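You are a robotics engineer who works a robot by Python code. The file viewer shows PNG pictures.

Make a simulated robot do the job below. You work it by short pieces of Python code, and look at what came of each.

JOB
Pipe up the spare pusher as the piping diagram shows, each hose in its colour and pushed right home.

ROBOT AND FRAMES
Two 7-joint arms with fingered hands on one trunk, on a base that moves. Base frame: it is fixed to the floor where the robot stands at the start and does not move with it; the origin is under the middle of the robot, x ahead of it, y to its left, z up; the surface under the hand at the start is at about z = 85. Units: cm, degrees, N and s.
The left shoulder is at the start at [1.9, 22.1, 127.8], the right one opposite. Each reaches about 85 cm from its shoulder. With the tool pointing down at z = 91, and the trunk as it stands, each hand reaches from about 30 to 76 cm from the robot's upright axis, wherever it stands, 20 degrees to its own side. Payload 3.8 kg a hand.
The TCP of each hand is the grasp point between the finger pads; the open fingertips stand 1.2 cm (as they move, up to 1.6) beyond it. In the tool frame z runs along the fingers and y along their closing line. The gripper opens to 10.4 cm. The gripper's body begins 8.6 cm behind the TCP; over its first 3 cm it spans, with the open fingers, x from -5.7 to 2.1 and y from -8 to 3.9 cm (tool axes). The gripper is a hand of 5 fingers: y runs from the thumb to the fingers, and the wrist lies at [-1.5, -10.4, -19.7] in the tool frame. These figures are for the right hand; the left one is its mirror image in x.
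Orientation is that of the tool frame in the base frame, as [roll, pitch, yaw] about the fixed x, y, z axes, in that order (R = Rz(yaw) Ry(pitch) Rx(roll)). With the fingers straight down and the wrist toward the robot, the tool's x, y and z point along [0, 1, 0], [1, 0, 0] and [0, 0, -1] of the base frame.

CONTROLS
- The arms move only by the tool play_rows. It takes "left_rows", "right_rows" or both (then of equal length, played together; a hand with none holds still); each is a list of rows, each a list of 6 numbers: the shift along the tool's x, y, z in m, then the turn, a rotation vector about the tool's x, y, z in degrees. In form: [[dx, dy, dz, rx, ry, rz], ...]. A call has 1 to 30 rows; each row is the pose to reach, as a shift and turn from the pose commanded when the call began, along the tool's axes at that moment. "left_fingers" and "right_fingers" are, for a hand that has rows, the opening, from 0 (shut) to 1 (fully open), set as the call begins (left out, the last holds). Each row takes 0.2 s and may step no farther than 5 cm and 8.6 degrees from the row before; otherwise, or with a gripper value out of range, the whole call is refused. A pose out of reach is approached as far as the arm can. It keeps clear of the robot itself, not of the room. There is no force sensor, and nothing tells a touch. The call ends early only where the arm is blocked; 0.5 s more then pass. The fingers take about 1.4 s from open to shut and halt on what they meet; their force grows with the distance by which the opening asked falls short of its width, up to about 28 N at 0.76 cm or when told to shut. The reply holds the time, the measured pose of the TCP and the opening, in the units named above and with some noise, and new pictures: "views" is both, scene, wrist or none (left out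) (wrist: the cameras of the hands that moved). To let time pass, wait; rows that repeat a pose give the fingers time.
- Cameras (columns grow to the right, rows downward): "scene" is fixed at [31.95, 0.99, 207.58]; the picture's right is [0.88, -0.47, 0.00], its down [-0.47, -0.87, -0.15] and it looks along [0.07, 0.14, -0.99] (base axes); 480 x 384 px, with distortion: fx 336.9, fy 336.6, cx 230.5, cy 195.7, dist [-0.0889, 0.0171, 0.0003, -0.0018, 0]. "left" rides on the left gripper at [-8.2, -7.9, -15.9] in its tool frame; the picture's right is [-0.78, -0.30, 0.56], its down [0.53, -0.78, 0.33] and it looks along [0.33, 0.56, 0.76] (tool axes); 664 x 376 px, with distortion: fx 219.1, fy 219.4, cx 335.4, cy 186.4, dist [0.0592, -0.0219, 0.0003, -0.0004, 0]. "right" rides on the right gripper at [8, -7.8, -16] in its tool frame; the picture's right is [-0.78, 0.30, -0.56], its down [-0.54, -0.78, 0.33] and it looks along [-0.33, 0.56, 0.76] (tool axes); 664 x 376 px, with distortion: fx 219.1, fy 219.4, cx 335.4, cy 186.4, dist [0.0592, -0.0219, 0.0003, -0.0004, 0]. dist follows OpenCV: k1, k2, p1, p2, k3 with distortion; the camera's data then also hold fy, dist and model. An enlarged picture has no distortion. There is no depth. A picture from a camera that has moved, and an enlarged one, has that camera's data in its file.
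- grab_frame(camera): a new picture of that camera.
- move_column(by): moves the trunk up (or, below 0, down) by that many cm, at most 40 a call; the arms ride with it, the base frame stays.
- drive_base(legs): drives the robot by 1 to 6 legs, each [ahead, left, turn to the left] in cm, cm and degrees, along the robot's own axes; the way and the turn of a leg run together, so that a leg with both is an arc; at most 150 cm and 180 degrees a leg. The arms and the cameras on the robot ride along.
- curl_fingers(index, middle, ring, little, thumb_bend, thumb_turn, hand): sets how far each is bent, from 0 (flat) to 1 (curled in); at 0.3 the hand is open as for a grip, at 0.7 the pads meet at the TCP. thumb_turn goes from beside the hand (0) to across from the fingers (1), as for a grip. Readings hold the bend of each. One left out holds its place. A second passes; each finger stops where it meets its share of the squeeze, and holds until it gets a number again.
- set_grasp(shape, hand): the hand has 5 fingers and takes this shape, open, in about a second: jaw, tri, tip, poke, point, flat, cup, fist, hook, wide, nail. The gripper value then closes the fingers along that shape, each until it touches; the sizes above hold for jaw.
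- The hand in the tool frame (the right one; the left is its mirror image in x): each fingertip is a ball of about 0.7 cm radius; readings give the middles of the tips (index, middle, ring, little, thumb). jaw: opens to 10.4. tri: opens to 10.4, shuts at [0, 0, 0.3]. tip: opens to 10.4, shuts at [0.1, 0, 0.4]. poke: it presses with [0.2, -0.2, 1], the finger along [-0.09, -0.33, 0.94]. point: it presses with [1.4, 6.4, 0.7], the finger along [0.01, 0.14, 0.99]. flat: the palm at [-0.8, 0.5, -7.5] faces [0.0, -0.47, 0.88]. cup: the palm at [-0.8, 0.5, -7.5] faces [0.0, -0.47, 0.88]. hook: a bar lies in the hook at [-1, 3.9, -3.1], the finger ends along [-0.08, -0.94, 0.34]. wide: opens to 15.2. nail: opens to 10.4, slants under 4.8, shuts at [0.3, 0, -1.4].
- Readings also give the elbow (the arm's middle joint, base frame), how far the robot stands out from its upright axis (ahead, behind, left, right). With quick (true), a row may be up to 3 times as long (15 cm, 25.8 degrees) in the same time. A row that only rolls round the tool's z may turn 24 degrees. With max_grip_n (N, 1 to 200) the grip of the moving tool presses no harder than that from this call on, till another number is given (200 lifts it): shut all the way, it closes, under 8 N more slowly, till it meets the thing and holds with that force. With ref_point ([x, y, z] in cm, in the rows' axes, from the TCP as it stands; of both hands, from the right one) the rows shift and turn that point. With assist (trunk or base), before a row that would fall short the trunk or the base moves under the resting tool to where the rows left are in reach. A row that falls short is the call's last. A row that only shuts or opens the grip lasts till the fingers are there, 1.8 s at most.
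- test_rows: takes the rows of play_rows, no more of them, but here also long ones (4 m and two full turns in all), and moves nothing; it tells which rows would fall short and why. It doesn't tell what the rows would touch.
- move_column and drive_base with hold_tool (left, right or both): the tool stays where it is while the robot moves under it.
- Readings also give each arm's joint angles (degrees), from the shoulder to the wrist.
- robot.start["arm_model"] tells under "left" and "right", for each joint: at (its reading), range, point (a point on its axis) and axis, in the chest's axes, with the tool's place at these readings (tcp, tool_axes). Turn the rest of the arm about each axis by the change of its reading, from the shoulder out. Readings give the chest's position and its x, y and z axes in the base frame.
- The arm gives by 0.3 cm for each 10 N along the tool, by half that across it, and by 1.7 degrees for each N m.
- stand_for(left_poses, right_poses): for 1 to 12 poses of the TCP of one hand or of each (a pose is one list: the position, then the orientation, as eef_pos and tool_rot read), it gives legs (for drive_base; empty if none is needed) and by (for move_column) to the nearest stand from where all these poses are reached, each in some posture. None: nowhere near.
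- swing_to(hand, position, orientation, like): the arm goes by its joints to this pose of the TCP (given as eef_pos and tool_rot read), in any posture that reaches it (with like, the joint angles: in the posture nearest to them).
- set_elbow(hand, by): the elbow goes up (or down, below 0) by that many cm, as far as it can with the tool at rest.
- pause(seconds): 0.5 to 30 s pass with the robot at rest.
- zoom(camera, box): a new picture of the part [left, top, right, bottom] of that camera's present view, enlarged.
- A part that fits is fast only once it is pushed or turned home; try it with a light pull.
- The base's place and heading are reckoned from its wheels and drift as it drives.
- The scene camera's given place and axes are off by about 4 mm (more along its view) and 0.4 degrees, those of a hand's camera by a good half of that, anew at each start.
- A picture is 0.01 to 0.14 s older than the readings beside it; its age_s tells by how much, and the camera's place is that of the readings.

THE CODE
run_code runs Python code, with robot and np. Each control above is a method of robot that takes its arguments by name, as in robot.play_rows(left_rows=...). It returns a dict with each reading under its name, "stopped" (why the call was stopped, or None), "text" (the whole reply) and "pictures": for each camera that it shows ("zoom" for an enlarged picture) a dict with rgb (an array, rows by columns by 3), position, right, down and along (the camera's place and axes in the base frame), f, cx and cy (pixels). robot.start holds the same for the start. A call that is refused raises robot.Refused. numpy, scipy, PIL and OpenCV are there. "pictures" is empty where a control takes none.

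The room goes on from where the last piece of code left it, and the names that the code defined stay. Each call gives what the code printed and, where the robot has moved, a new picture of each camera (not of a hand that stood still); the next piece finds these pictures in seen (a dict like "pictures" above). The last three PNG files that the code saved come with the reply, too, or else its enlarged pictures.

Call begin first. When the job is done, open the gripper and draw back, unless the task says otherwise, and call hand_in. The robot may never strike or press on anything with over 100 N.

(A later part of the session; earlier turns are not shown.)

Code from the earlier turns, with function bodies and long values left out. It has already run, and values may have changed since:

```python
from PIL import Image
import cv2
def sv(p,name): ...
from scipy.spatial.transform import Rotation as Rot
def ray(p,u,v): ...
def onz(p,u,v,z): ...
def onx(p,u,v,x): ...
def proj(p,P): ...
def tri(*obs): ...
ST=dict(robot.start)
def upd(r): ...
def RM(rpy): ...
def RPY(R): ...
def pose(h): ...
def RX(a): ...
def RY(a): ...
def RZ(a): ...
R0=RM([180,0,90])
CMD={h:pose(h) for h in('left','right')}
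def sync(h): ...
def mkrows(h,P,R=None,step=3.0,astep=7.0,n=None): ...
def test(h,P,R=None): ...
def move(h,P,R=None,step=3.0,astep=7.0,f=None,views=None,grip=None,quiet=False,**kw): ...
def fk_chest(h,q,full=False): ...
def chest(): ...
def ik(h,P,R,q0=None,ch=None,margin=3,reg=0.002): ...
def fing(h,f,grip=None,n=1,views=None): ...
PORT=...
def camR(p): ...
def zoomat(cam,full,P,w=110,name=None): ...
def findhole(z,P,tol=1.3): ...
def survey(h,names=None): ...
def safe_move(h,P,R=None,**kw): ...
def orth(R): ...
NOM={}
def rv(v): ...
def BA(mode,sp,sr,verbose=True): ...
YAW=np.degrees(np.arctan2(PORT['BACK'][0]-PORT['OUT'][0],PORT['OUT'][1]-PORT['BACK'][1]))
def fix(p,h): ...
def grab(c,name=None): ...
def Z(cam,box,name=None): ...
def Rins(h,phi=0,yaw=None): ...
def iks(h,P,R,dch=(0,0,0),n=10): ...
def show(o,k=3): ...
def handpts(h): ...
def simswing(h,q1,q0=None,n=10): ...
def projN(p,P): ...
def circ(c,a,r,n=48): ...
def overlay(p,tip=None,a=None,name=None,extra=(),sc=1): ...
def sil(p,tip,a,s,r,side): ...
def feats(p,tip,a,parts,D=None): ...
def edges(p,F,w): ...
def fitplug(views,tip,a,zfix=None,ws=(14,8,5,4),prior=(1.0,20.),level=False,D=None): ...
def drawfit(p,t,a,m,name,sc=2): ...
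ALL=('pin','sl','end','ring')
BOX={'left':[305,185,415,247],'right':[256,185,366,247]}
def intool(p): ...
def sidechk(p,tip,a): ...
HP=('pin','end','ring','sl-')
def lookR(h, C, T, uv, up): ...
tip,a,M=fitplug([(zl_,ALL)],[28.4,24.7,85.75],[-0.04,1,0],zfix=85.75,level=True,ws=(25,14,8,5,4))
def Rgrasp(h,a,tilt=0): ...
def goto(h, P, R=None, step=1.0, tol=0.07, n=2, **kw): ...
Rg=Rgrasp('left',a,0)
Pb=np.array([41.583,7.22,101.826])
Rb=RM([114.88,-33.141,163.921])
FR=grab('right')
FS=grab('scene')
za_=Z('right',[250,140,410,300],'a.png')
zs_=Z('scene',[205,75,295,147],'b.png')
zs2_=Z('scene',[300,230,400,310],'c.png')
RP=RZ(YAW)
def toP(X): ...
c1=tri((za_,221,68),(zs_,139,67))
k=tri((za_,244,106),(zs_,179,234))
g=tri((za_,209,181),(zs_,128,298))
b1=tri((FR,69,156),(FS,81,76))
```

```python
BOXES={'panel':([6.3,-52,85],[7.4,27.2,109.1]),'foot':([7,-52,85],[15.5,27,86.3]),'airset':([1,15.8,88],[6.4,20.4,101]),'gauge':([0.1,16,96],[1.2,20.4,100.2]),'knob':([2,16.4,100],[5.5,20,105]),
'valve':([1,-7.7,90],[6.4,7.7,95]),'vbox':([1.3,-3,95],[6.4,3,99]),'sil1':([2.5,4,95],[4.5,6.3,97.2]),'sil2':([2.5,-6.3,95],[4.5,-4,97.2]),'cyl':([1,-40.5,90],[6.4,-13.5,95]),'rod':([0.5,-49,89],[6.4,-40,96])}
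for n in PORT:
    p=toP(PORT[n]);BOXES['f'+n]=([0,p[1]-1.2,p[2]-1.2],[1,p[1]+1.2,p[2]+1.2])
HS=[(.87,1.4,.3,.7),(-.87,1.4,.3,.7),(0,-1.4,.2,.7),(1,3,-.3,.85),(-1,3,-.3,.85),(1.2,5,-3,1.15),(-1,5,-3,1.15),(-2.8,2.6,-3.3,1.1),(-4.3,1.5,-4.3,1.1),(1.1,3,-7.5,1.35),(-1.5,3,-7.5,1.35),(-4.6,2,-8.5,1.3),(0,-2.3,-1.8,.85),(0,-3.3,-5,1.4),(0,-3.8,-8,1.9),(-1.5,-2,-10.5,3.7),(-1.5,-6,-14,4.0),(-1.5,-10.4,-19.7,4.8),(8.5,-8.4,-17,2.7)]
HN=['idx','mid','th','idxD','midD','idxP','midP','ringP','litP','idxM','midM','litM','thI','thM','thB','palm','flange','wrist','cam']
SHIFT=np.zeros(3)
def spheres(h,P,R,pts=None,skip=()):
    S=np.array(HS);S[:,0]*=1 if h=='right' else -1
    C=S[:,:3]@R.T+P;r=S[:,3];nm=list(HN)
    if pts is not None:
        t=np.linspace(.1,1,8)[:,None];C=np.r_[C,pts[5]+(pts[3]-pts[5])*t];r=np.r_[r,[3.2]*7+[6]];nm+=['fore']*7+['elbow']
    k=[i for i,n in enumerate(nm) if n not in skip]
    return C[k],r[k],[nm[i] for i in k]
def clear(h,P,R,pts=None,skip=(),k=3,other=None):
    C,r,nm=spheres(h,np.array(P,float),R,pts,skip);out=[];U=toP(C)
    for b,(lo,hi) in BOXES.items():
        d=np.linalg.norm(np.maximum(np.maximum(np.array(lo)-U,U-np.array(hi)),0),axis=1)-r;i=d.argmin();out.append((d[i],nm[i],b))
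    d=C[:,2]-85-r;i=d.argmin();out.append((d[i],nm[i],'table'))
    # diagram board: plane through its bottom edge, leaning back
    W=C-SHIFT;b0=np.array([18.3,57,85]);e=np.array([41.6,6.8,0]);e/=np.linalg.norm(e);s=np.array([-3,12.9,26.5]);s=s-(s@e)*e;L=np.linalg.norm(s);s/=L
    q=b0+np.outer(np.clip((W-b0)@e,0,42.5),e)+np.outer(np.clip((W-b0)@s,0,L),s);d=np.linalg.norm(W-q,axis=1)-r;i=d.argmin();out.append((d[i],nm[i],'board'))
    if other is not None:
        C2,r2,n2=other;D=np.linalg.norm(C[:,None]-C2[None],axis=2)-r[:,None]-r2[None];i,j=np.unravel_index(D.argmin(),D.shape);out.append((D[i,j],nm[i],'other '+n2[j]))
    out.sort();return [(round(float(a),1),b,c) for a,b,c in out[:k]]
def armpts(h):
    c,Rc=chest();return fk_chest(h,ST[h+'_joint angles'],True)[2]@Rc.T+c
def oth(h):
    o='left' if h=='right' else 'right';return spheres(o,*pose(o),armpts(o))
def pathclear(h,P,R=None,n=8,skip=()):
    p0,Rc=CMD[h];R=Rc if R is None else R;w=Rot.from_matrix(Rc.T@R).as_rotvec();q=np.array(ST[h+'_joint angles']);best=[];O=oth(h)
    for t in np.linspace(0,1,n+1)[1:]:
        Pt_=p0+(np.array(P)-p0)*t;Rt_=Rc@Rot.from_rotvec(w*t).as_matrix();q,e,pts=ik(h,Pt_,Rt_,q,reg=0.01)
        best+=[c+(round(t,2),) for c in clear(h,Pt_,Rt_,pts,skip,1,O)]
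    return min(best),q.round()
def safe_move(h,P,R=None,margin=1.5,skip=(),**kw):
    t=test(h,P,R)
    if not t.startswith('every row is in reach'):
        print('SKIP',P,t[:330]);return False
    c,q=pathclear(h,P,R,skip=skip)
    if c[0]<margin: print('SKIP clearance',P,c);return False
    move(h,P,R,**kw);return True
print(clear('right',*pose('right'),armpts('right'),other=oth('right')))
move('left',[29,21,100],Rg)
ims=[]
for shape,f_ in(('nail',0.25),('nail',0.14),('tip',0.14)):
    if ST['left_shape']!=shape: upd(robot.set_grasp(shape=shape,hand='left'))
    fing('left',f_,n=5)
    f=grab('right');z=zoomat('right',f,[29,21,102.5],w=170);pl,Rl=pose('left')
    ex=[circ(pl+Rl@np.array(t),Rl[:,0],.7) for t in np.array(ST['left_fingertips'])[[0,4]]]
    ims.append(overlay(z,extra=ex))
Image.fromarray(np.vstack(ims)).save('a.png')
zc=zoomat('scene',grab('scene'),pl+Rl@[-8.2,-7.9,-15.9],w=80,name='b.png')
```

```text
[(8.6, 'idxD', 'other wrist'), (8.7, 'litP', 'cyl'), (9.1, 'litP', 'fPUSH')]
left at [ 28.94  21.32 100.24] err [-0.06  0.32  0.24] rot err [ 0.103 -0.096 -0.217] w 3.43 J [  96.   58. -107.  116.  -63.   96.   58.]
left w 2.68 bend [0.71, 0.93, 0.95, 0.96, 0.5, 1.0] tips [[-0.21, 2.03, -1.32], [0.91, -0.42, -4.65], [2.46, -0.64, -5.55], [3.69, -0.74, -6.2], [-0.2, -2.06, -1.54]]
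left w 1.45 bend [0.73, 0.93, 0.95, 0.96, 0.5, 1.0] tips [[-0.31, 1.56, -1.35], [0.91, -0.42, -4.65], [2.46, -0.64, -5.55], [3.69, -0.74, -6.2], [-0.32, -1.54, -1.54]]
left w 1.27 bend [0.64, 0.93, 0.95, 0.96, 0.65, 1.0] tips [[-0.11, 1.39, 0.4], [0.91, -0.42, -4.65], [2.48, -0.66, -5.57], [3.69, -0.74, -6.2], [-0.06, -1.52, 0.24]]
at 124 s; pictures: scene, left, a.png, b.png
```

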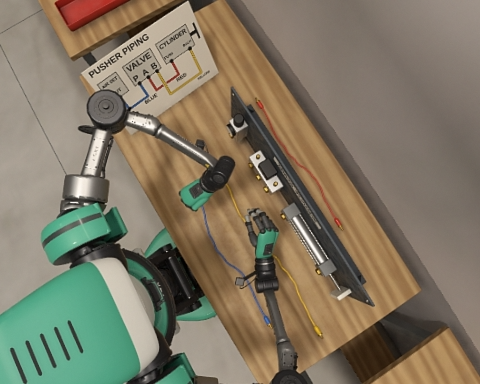

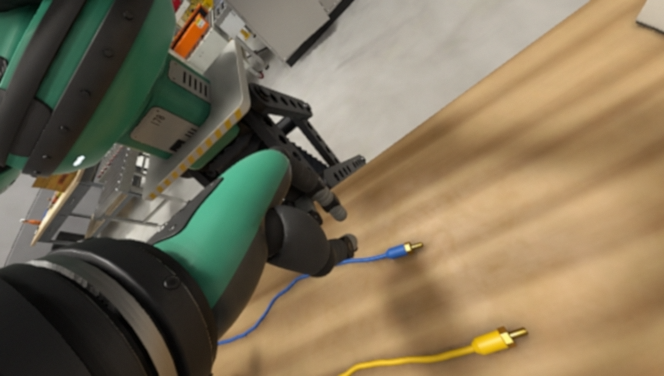

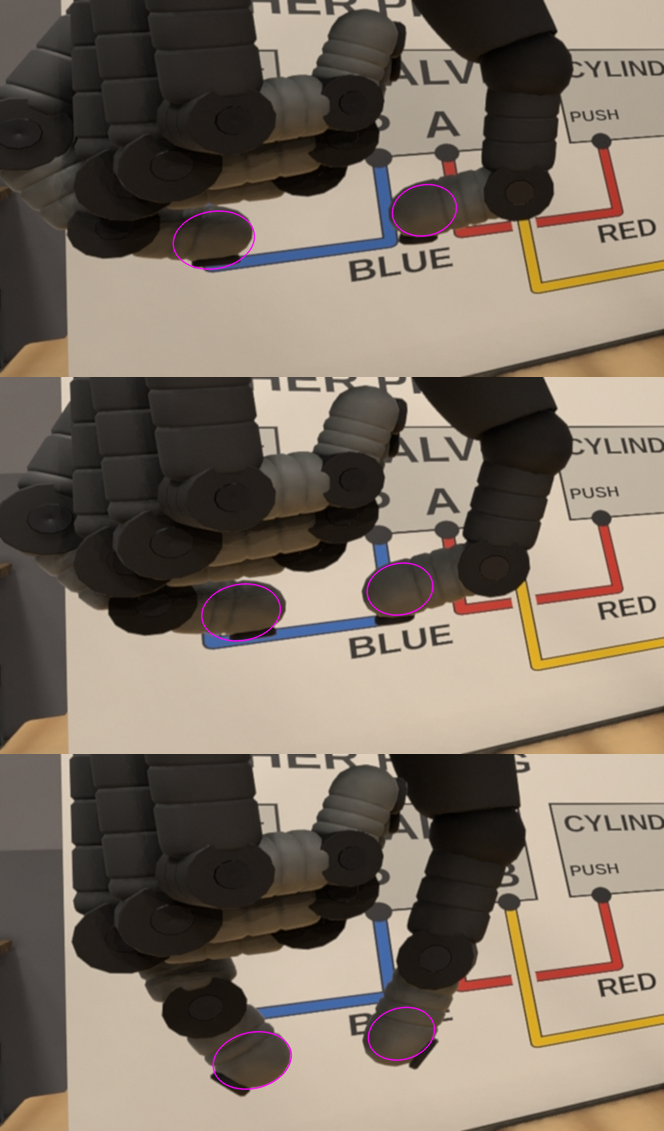

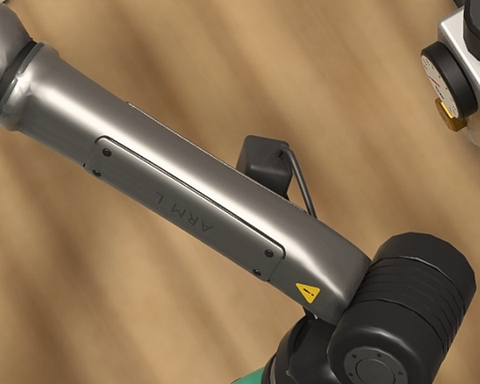

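```python
def Rgrasp(h,a,lean=0,tilt=0):
    a=np.array([a[0],a[1],0.]);a/=np.linalg.norm(a);sx=1 if h=='right' else -1;x=a*sx;z=np.array([0,0,-1.])
    return np.c_[x,np.cross(z,x),z]@RX(-tilt)@RY(sx*lean)
Rg=Rgrasp('left',a,25,3);print('plug dir in tool',Rg.T@a)
def colmask(im,col):
    hsv=cv2.cvtColor(im.astype(np.uint8),cv2.COLOR_RGB2HSV).astype(int);H,S,V=hsv[...,0],hsv[...,1],hsv[...,2]
    if col=='blue': return (H>98)&(H<125)&(S>90)&(V>35)
    if col=='red': return ((H<7)|(H>172))&(S>130)&(V>50)
    return (H>=21)&(H<32)&(S>185)&(V>110)
def initplug(z,col,a,zh=85.75):
    # thick part of the coloured blob = sleeve
    m=colmask(z['rgb'],col).astype(np.uint8);m=cv2.morphologyEx(m,cv2.MORPH_CLOSE,np.ones((7,7),np.uint8));dt=cv2.distanceTransform(m,cv2.DIST_L2,5)
    k=dt>0.85*dt.max();v,u=np.nonzero(k);c=onz(z,u.mean(),v.mean(),zh);return c+3.4*np.array(a)
CT=np.array([0,-.05,.32])
fing('left',0.27)
print(safe_move('right',[42,0,103],Rb))
safe_move('left',np.array([28.8,21.6,90])-Rg@CT,Rg)
fl=grab('left');zl_=zoomat('left',fl,[28.9,22,85.75],name='a.png')
t0=initplug(zl_,'blue',a);print(t0)
tip,a,M=fitplug([(zl_,ALL)],t0,a,zfix=85.75,level=True,ws=(25,14,8,5,4))
drawfit(zl_,tip,a,M[0],'a.png');
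```

```text
plug dir in tool [-0.906  0.     0.423]
left w 2.53 bend [0.59, 0.93, 0.95, 0.96, 0.61, 1.0] tips [[0.03, 2.13, 0.37], [0.91, -0.42, -4.65], [2.48, -0.66, -5.57], [3.69, -0.74, -6.2], [0.02, -2.04, 0.33]]
right at [ 41.91   0.27 102.76] err [-0.09  0.27 -0.24] rot err [0.055 0.254 0.09 ] w 1.45 J [  84.   49. -126.  103. -114.  -49. -142.]
True
left at [28.8  21.62 90.17] err [ 0.03   0.156 -0.122] rot err [-0.064  0.081 -0.181] w 2.54 J [  87.   36. -118.  100.  -71.   97.   71.]
[28.374 24.219 85.75 ]
tip [28.961 24.279 85.75 ] a [0.078 0.997 0.   ] med res 0.0 n ok 12 / 54
at 127 s; pictures: scene, right, left, a.png
```

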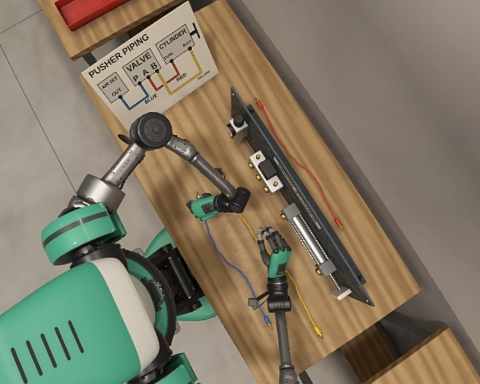

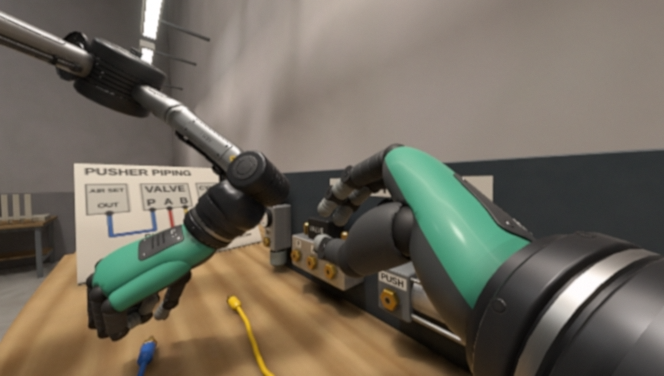

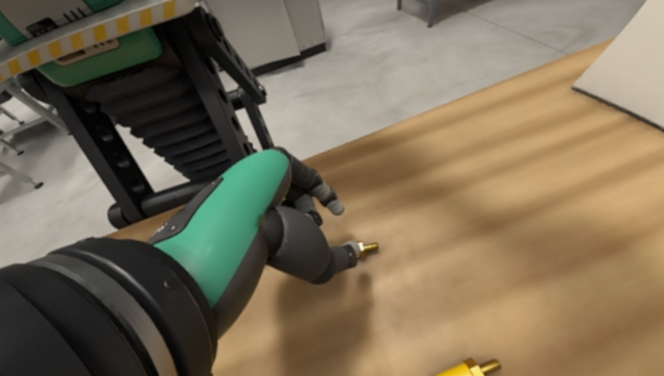

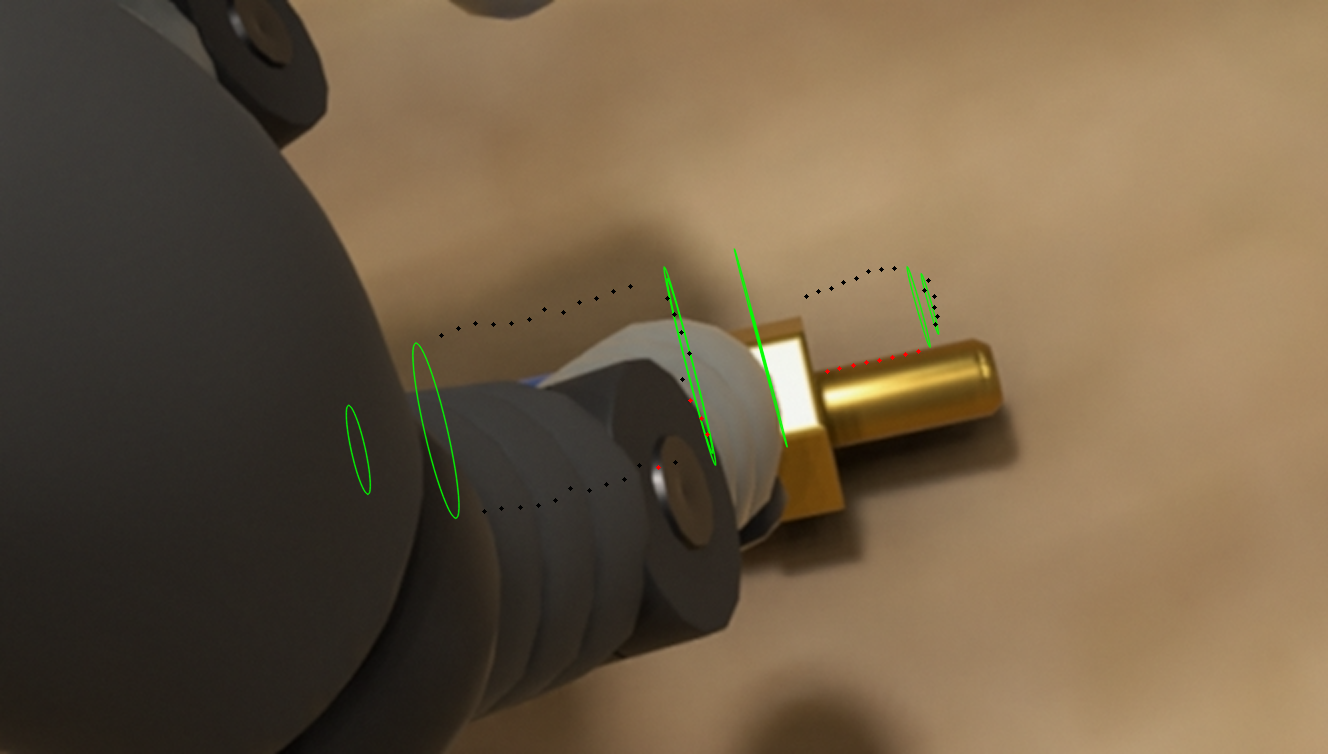

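```python
a=np.array([0.05,1,0]);Rg=Rgrasp('left',a,25,3)
move('left',np.array([33.5,21.6,88])-Rg@CT,Rg)
fl=grab('left');zl_=zoomat('left',fl,[29.5,22,85.75],name='a.png')
t0=initplug(zl_,'blue',a);print(t0)
tip,a,M=fitplug([(zl_,ALL)],t0,a,zfix=85.75,level=True,ws=(25,14,8,5,4))
drawfit(zl_,tip,a,M[0],'a.png');
for zc in (86.6,86.2,86.0,85.85,85.7,85.55):
    move('left',np.array([34.5,21.6,zc])-Rg@CT,Rg,step=.7,quiet=True);p,R=pose('left');ft=np.array(ST['left_fingertips'])
    print(zc,'centre z',(p+R@CT)[2].round(2),'idx',(p+R@ft[0])[2].round(2),'th',(p+R@ft[4])[2].round(2),ft[0],ft[4])
move('left',np.array([34.5,21.6,88])-Rg@CT,Rg)
```

```text
left at [33.76 21.54 88.44] err [0.301 0.073 0.148] rot err [0.162 0.343 0.326] w 2.54 J [  85.   29. -118.   87.  -73.  100.   61.]
[29.82  23.685 85.75 ]
tip [29.836 23.3   85.75 ] a [0.125 0.992 0.   ] med res 0.0 n ok 23 / 54
86.6 centre z 86.68 idx 86.74 th 86.6 [0.03 2.13 0.37] [ 0.05 -2.15  0.25]
86.2 centre z 86.07 idx 86.13 th 85.99 [0.03 2.13 0.37] [ 0.05 -2.15  0.25]
86.0 centre z 86.05 idx 86.1 th 85.99 [0.03 2.13 0.37] [-0.1  -2.06  0.31]
85.85 centre z 86.02 idx 86.07 th 86.01 [0.03 2.13 0.37] [-0.16 -2.18  0.28]
85.7 centre z 85.94 idx 85.98 th 85.96 [0.03 2.13 0.37] [-0.22 -2.23  0.29]
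85.55 centre z 85.98 idx 86.01 th 85.97 [0.03 2.13 0.37] [-0.15 -2.13  0.3 ]
left at [34.51 21.52 88.29] err [ 0.051  0.053 -0.002] rot err [0.042 0.079 0.399] w 2.64 J [  85.   28. -118.   85.  -74.  100.   60.]
at 133 s; pictures: scene, left, a.png
```

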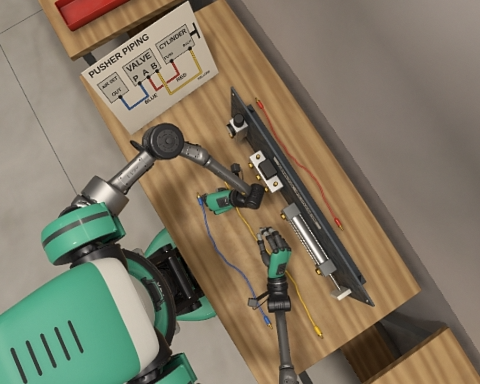

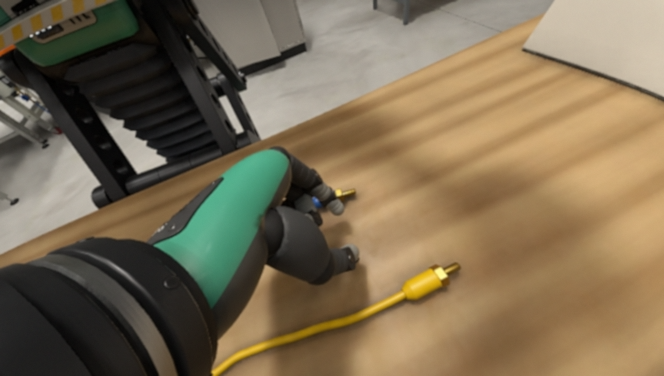

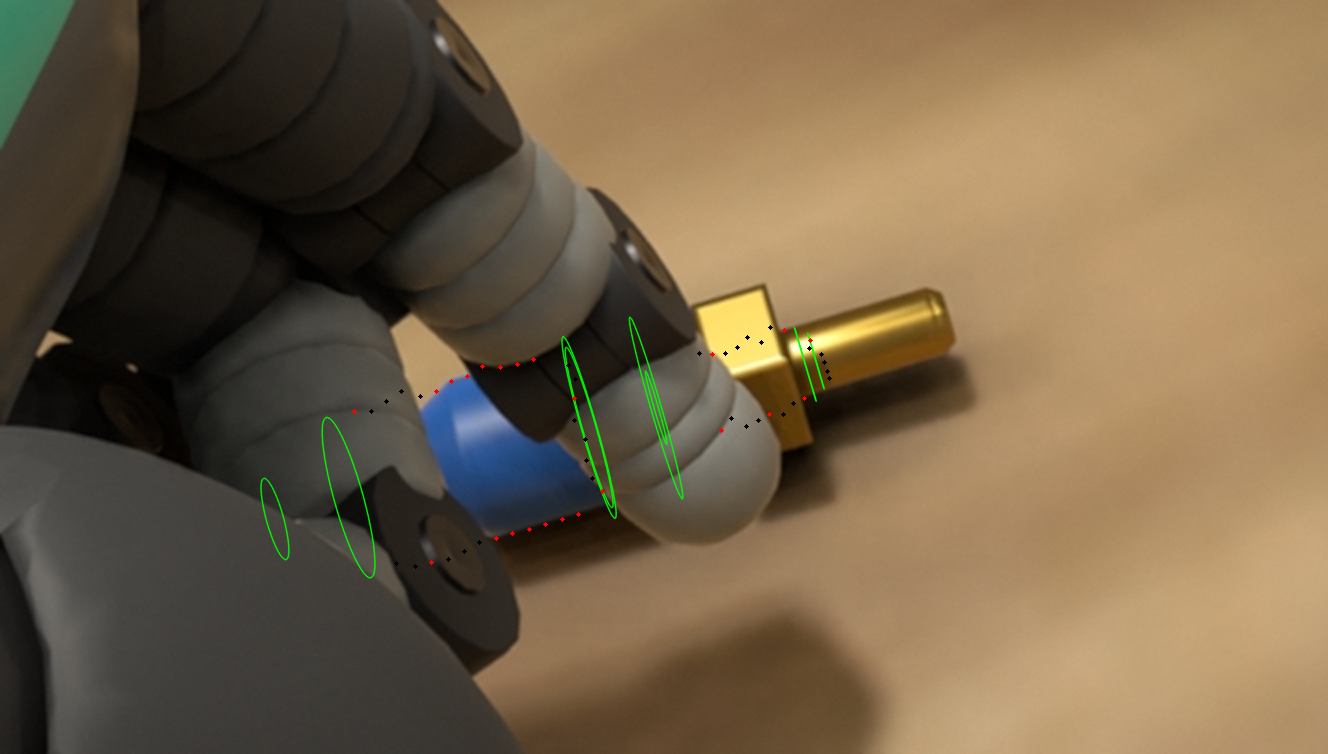

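```python
move('left',[34.5,21.6,90],Rg)
upd(robot.set_grasp(shape='nail',hand='left'));fing('left',0.24,n=3)
CN={'left':np.array([-.28,0,-1.44]),'right':np.array([.28,0,-1.44])}
Rg=Rgrasp('left',a,20,2)
print(clear('left',np.array([35.5,21.6,85.7])-Rg@CN['left'],Rg,skip=('idx','mid','th','idxD','midD','thI'),k=2))
for zc in (88,86.6,86.1,85.9,85.75,85.6,85.45):
    move('left',np.array([35.5,21.6,zc])-Rg@CN['left'],Rg,step=.7,quiet=True);p,R=pose('left');ft=np.array(ST['left_fingertips'])
    print(zc,'centre z',(p+R@CN['left'])[2].round(2),'idx',(p+R@ft[0])[2].round(2),'th',(p+R@ft[4])[2].round(2),ft[0],ft[4],ft[2])
fr=grab('right');zoomat('right',fr,[35.5,21.6,87],w=170,name='b.png')
move('left',np.array([31.2,21.6,89])-Rg@CN['left']+[4,0,0],Rg)
move('left',np.array([31.2,21.6,89])-Rg@CN['left'],Rg)
fl=grab('left');zl_=zoomat('left',fl,[29.5,22,85.75],name='a.png')
t0=initplug(zl_,'blue',a);print(t0)
tip,a,M=fitplug([(zl_,ALL)],t0,a,zfix=85.75,level=True,ws=(25,14,8,5,4))
drawfit(zl_,tip,a,M[0],'a.png');
```

```text
left at [34.43 21.6  90.05] err [-0.07  0.    0.05] rot err [-0.057  0.086  0.199] w 2.6 J [  86.   30. -117.   87.  -73.  102.   61.]
left w 2.4 bend [0.71, 0.93, 0.95, 0.96, 0.5, 1.0] tips [[-0.23, 1.93, -1.26], [0.91, -0.42, -4.65], [2.51, -0.7, -5.49], [3.69, -0.74, -6.2], [-0.23, -1.97, -1.48]]
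[(0.4, 'ringP', 'table'), (3.0, 'wrist', 'vbox')]
88 centre z 87.85 idx 87.73 th 87.8 [-0.23  1.93 -1.26] [-0.23 -1.97 -1.48] [ 2.51 -0.7  -5.49]
86.6 centre z 86.57 idx 86.45 th 86.52 [-0.23  1.93 -1.26] [-0.23 -1.97 -1.48] [ 2.51 -0.7  -5.49]
86.1 centre z 86.03 idx 85.92 th 85.97 [-0.23  1.93 -1.26] [-0.23 -1.97 -1.48] [ 2.51 -0.7  -5.49]
85.9 centre z 85.84 idx 85.72 th 85.86 [-0.23  1.93 -1.26] [-0.33 -2.02 -1.52] [ 2.51 -0.7  -5.49]
85.75 centre z 85.81 idx 85.69 th 85.83 [-0.23  1.93 -1.26] [-0.33 -2.02 -1.52] [ 2.51 -0.7  -5.49]
85.6 centre z 85.83 idx 85.7 th 85.94 [-0.23  1.93 -1.26] [-0.29 -2.02 -1.62] [ 2.51 -0.7  -5.49]
85.45 centre z 85.86 idx 85.67 th 85.84 [-0.22  2.03 -1.2 ] [-0.26 -1.97 -1.49] [ 2.51 -0.7  -5.49]
left at [35.29 21.76 87.38] err [ 0.111 -0.074 -0.172] rot err [0.022 0.065 0.054] w 2.66 J [  85.   30. -118.   86.  -76.   97.   54.]
left at [31.15 21.99 87.44] err [-0.029  0.156 -0.112] rot err [ 0.108 -0.042 -0.08 ] w 2.66 J [  86.   34. -119.   96.  -77.   95.   60.]
[29.822 24.695 85.75 ]
tip [29.803 24.476 85.751] a [0.12  0.993 0.   ] med res 1.2 n ok 53 / 54
at 144 s; pictures: scene, left, b.png, a.png
```

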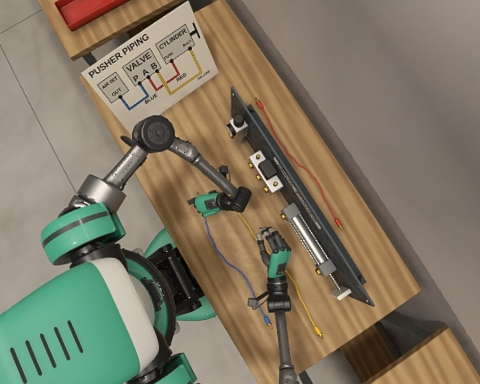

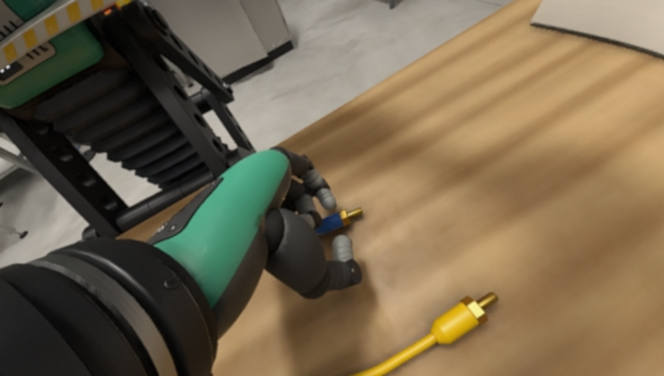

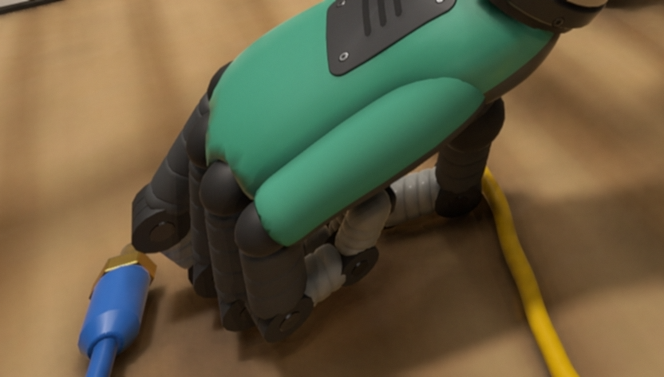

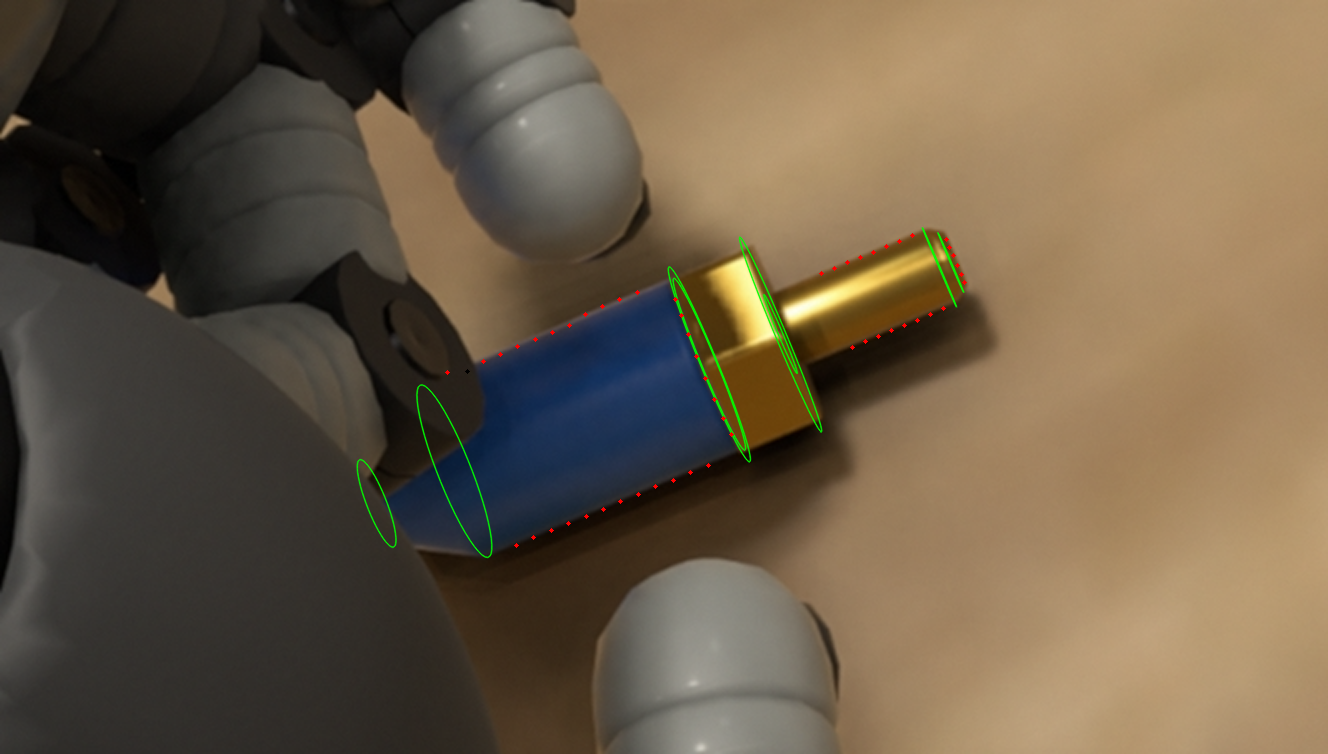

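```python
Rg=Rgrasp('left',a,13,1)
move('left',np.array([30.5,21.4,90])-Rg@CN['left'],Rg)
upd(robot.curl_fingers(hand='left',middle=1.0,ring=1.0,little=1.0));print(ST['left_shape'],ST['left_bend'],ST['left_fingertips'])
Z('left',[275,170,415,250],'a.png')
fing('left',0.0,grip=6,n=6);Z('left',[275,170,415,250],'b.png')
fing('left',0.24,n=3);Z('left',[275,170,415,250],'c.png')
```

```text
left at [30.56 21.38 88.42] err [ 0.079 -0.074 -0.114] rot err [-0.001 -0.026  0.046] w 2.66 J [  87.   40. -117.  101.  -76.   92.   56.]
fingers [0.71, 1.0, 1.0, 1.0, 0.5, 1.0] [[-0.22, 2.03, -1.2], [0.87, -0.71, -5.65], [2.53, -0.89, -6.31], [3.64, -0.91, -6.67], [-0.2, -1.96, -1.5]]
left w 0.0 bend [0.77, 1.0, 1.0, 1.0, 0.51, 1.0] tips [[-0.5, 0.29, -1.41], [0.95, -0.37, -5.7], [2.52, -0.72, -6.37], [3.59, -0.76, -6.89], [-0.34, -0.78, -1.54]]
left w 2.49 bend [0.71, 0.93, 0.95, 0.96, 0.5, 1.0] tips [[-0.25, 1.98, -1.26], [0.87, -0.43, -4.71], [2.49, -0.69, -5.48], [3.68, -0.95, -6.24], [-0.32, -2.08, -1.39]]
at 150 s; pictures: scene, left, a.png, b.png, c.png
```

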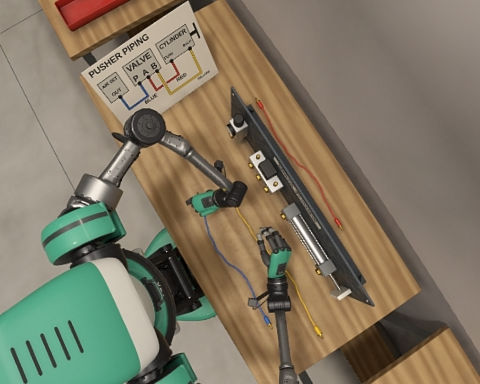

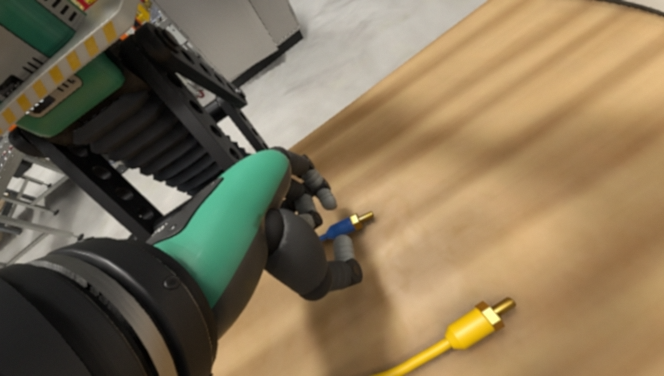

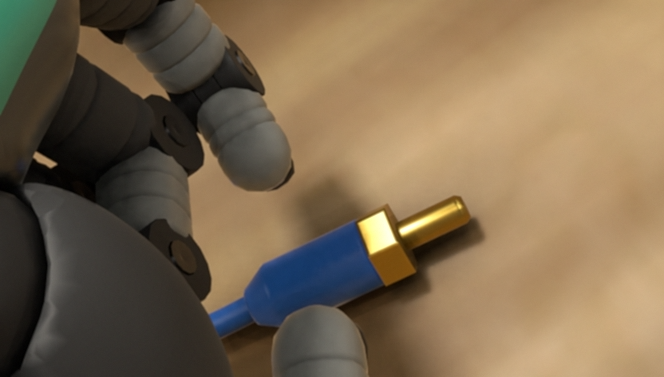

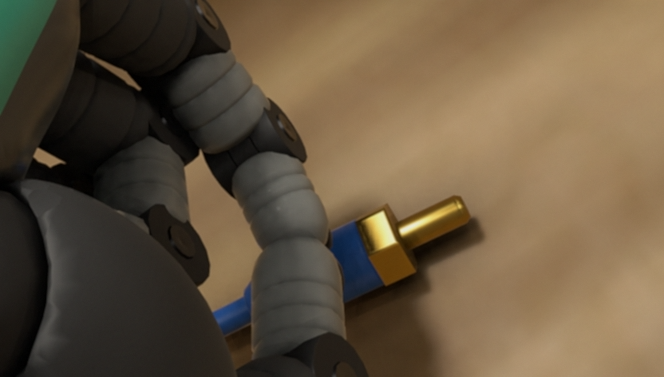

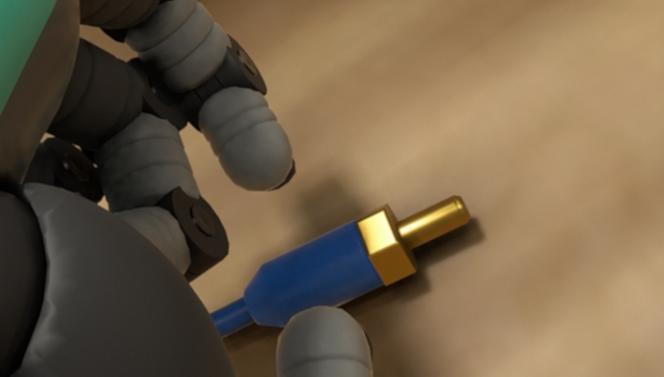

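```python
upd(robot.curl_fingers(hand='left',middle=1.0,ring=1.0,little=1.0))
tip=np.array([29.8,24.5,85.75]);a=np.array([.12,.993,0]);G=tip-3.3*a
goto('left',np.array([G[0],G[1],86.6])-Rg@CN['left'],Rg)
move('left',CMD['left'][0]+[0,0,-.82],step=.45)
z0=Z('left',BOX['left'])
fing('left',0.0,grip=7,n=4)
z1=Z('left',BOX['left'])
move('left',CMD['left'][0]+[0,0,2],step=0.7);print(ST['left_fingertips'],ST['left_gripper_width'])
z2=Z('left',BOX['left'])
upd(robot.pause(seconds=5));print(ST['left_fingertips'],ST['left_gripper_width'])
z3=Z('left',BOX['left'])
def mont(zs,name='a.png',box=(0,0,480,377),cols=2):
    ims=[z['rgb'][box[1]:box[3],box[0]:box[2]] if isinstance(z,dict) else z for z in zs]
    while len(ims)%cols: ims.append(ims[0]*0)
    Image.fromarray(np.vstack([np.hstack(ims[i:i+cols]) for i in range(0,len(ims),cols)]).astype(np.uint8)).save(name)
mont([z0,z1,z2,z3])
```

```text
left at [29.31 21.21 85.22] err [-0.075 -0.067  0.086] cmd off [ 0.063 -0.053  0.02 ]
left at [29.45 21.28 84.35] err [0.003 0.056 0.016] rot err [ 0.098 -0.038  0.046] w 2.54 J [  82.   38. -119.   98.  -79.   89.   56.]
left w 1.03 bend [0.74, 0.98, 1.0, 1.0, 0.5, 1.0] tips [[-0.35, 1.08, -1.29], [0.9, -0.39, -5.55], [2.37, -0.72, -6.22], [3.58, -0.87, -6.74], [-0.35, -1.4, -1.52]]
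left at [29.64 21.32 86.31] err [ 0.193  0.096 -0.024] rot err [0.011 0.071 0.068] w 1.0 J [  84.   39. -118.  101.  -78.   90.   57.]
[[-0.37, 1.17, -1.33], [0.89, -0.21, -5.95], [2.53, -0.45, -6.51], [3.7, -0.63, -7.07], [-0.35, -1.4, -1.52]] 1.0
[[-0.33, 1.16, -1.35], [0.89, -0.21, -5.95], [2.53, -0.45, -6.51], [3.7, -0.63, -7.07], [-0.24, -1.39, -1.46]] 1.02
at 162 s; pictures: scene, left, a.png
```

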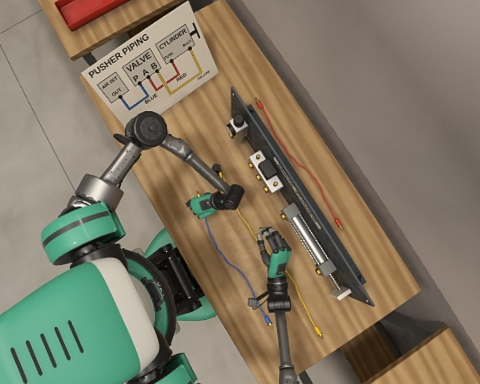

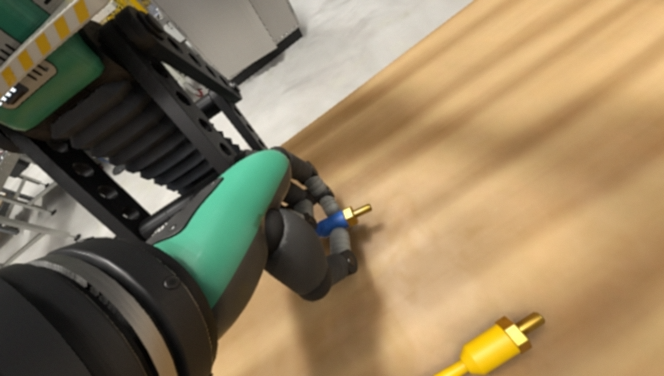

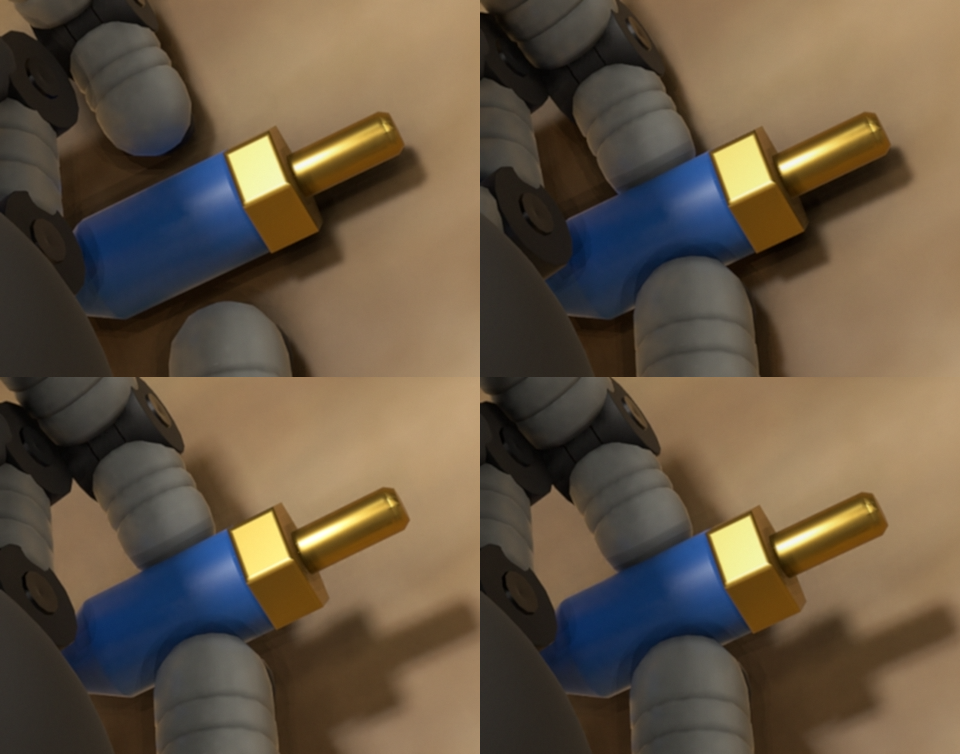

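```python
HS=[(.3,1.3,-1.35,.7),(-.9,.6,-3.9,.85),(.3,-1.4,-1.5,.7),(.6,3.1,-1.45,.85),(-.9,3.3,-3.3,1.15),(1.1,5.2,-2.9,1.15),(.8,4.2,-2.1,.85),(-2.8,2.6,-3.6,1.1),(-4.3,1.5,-4.5,1.1),(1.1,3,-7.5,1.35),(-1.5,3,-7.5,1.35),(-4.6,2,-8.5,1.3),(.3,-3.5,-1.8,.9),(0,-3.8,-5,1.4),(0,-3.8,-8,1.9),(-1.5,-2,-10.5,3.7),(-1.5,-6,-14,4.0),(-1.5,-10.4,-19.7,4.8),(8.6,-8.5,-16.9,2.2)]
NV=RP[:,0].copy()
q=intool(z3);a_t=Rg.T@a;t_t=CN['left']+3.2*a_t+[0,-.1,0]
t_t,a_t,M=fitplug([(q,HP)],t_t,a_t,ws=(16,8,5,4),prior=(.3,5));drawfit(q,t_t,a_t,M[0],'a.png');print('expected',Rg.T@a)
def inspose(h,port,t_t,a_t,phi,gap,off=(0,0)):
    R=Rgrasp(h,NV,13,-phi);w=R@a_t;ax=np.cross(w,NV);R=Rot.from_rotvec(ax/max(np.linalg.norm(ax),1e-9)*np.arccos(np.clip(w@NV,-1,1))).as_matrix()@R
    return PORT[port]-gap*NV+RP@[0,off[0],off[1]]-R@t_t,R
for phi in(0,10,20):
    P,R=inspose('left','OUT',t_t,a_t,phi,-1.5);qq,e,pts=ik('left',P,R,[94,50,-119,93,-114,91,-38]);print(phi,P,qq.round(),round(e,2),clear('left',P,R,pts,k=4))
def occl(C,T,S):
    d=T-C;L=np.linalg.norm(d);d=d/L;t=np.clip((S[0]-C)@d,0,L);return (np.linalg.norm(S[0]-C-np.outer(t,d),axis=1)-S[1]).min()
def findview(h,T,S,n=6000,seed=0,k=5,want=75,elev=22):
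    rg=np.random.default_rng(seed);s=1 if h=='right' else -1;out=[];c,Rc=chest()
    for i in range(n):
        R=RZ(s*rg.uniform(10,100))@RY(-rg.uniform(0,60))@RX(rg.uniform(-35,35))@R0
        az=np.radians(rg.uniform(45,85));el=np.radians(rg.uniform(10,40));D=rg.uniform(24,42)
        C=T+D*(RP@[-np.cos(az)*np.cos(el),-s*np.sin(az)*np.cos(el),np.sin(el)]);P=C-R@NOM[h][0]
        v=(R@NOM[h][1]).T@(T-C)
        if v[2]<=0: continue
        u=219*v[0]/v[2]*s;w=219*v[1]/v[2]
        if not(-230<u<-50 and -120<w<130): continue
        if occl(C,T,S)<.5: continue
        if clear(h,P,R,None,k=1,other=S)[0][0]<5 or P[2]<96: continue
        out.append((abs(np.degrees(az)-want)/10+abs(np.degrees(el)-elev)/8+D/8+np.hypot(u,w)/200,P,R,np.degrees([az,el]).round(),round(D)))
    out.sort(key=lambda t:t[0]);res=[]
    for o in out[:40]:
        q,e,pts=ik(h,o[1],o[2],margin=10)
        if e<.3:
            cl=clear(h,o[1],o[2],pts,k=1,other=S)[0]
            if cl[0]>4.5: res.append(o+(q.round(),cl))
        if len(res)>=k: break
    for r in res: print(round(r[0],2),r[1].round(1),RPY(r[2]).round(),r[3:])
    return res
P,R=inspose('left','OUT',t_t,a_t,10,1.5);qq,e,pts=ik('left',P,R,[94,50,-119,93,-114,91,-38])
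VW=findview('right',PORT['OUT']-1.5*NV,spheres('left',P,R,pts))
```

```text
tip [-3.434 -0.189 -0.812] a [-0.988 -0.022  0.156] med res 0.2 n ok 34 / 42
expected [-0.975  0.001  0.225]
0 [47.781 35.685 91.104] [  93.   52. -120.   97. -122.   88.  -28.] 0.0 [(-0.1, 'cam', 'panel'), (0.8, 'idxM', 'gauge'), (1.0, 'th', 'fOUT'), (1.7, 'idxM', 'airset')]
10 [47.796 35.451 91.104] [  94.   58. -117.   98. -117.   81.  -33.] 0.0 [(0.2, 'cam', 'panel'), (1.0, 'th', 'fOUT'), (1.2, 'thB', 'gauge'), (1.8, 'idxD', 'airset')]
20 [47.81  35.221 91.144] [  93.   63. -115.   98. -111.   73.  -38.] 0.0 [(0.6, 'cam', 'panel'), (1.0, 'th', 'fOUT'), (1.2, 'thB', 'gauge'), (1.7, 'idxD', 'airset')]
6.55 [ 45.8  16.4 102.9] [127.   3. 172.] (array([67., 20.]), 40, array([  88.,   21., -119.,   85., -121.,  -34., -158.]), (5.7, 'idxP', 'other wrist'))
6.87 [ 49.5  13.8 107.5] [123.   9. 159.] (array([67., 23.]), 41, array([  65.,   32.,  -85.,   95., -141.,  -13., -162.]), (5.2, 'litP', 'panel'))
6.88 [ 47.1  16.7 105. ] [129.  -3. 166.] (array([66., 26.]), 40, array([  88.,   23., -115.,   90., -112.,  -25., -160.]), (5.3, 'litP', 'panel'))
7.05 [47.2  9.2 98.5] [149.  -3. 148.] (array([63., 23.]), 41, array([  68.,   37.,  -92.,  104., -151.,   15., -135.]), (5.3, 'idxD', 'vbox'))
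7.14 [ 47.4  12.2 101.2] [146.  -8. 156.] (array([66., 27.]), 42, array([  84.,   31., -107.,   97., -121.,   -0., -150.]), (5.0, 'litM', 'panel'))
at 162 s; pictures: a.png
```

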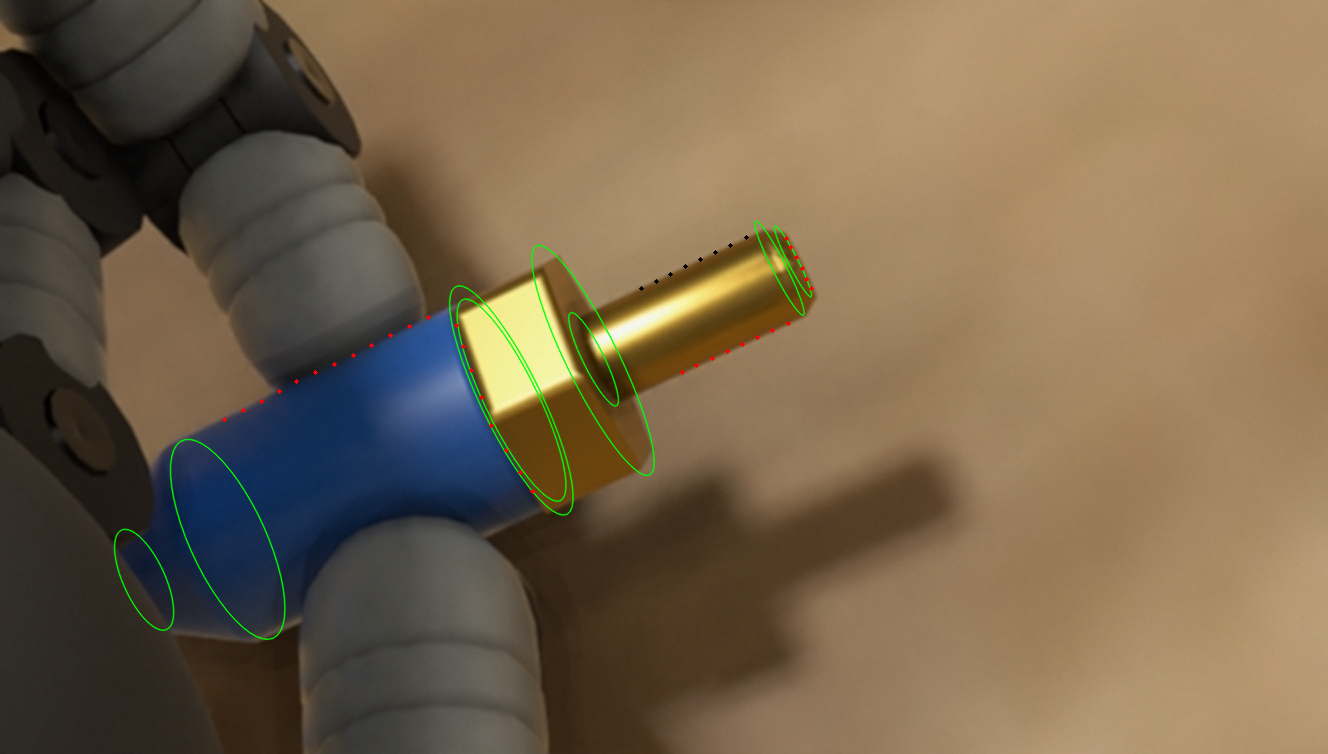

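```python
move('left',CMD['left'][0]+[0,0,-1.95],step=.7)
fing('left',0.25,grip=200)
upd(robot.curl_fingers(hand='left',middle=1.0,ring=1.0,little=1.0))
move('left',CMD['left'][0]+[0,0,1.2],step=.7)
Rg=Rgrasp('left',a,21,1)
move('left',np.array([G[0]+.3,G[1],87.2])-Rg@CN['left'],Rg)
fl=grab('left');zl_=zoomat('left',fl,G)
tip,a,M=fitplug([(zl_,ALL)],initplug(zl_,'blue',a),a,zfix=85.75,level=True,ws=(25,14,8,5,4))
drawfit(zl_,tip,a,M[0],'a.png');
```

```text
left at [29.55 21.17 84.42] err [ 0.103 -0.054  0.036] rot err [0.11  0.059 0.168] w 1.02 J [  82.   38. -118.   98.  -79.   89.   56.]
left w 2.68 bend [0.71, 0.93, 0.97, 0.98, 0.5, 1.0] tips [[-0.17, 2.13, -1.44], [0.85, -0.46, -4.79], [2.49, -0.7, -5.83], [3.62, -0.84, -6.35], [-0.17, -2.07, -1.47]]
left at [29.51 21.18 85.6 ] err [ 0.063 -0.044  0.016] rot err [0.11  0.059 0.068] w 2.67 J [  84.   38. -119.  100.  -77.   89.   57.]
left at [29.71 21.36 85.85] err [ 0.    -0.119  0.094] rot err [0.019 0.119 0.021] w 2.67 J [  84.   33. -121.   97.  -78.   92.   63.]
tip [29.914 23.688 85.75 ] a [ 0.143  0.99  -0.   ] med res 0.4 n ok 33 / 54
at 168 s; pictures: scene, left, a.png
```

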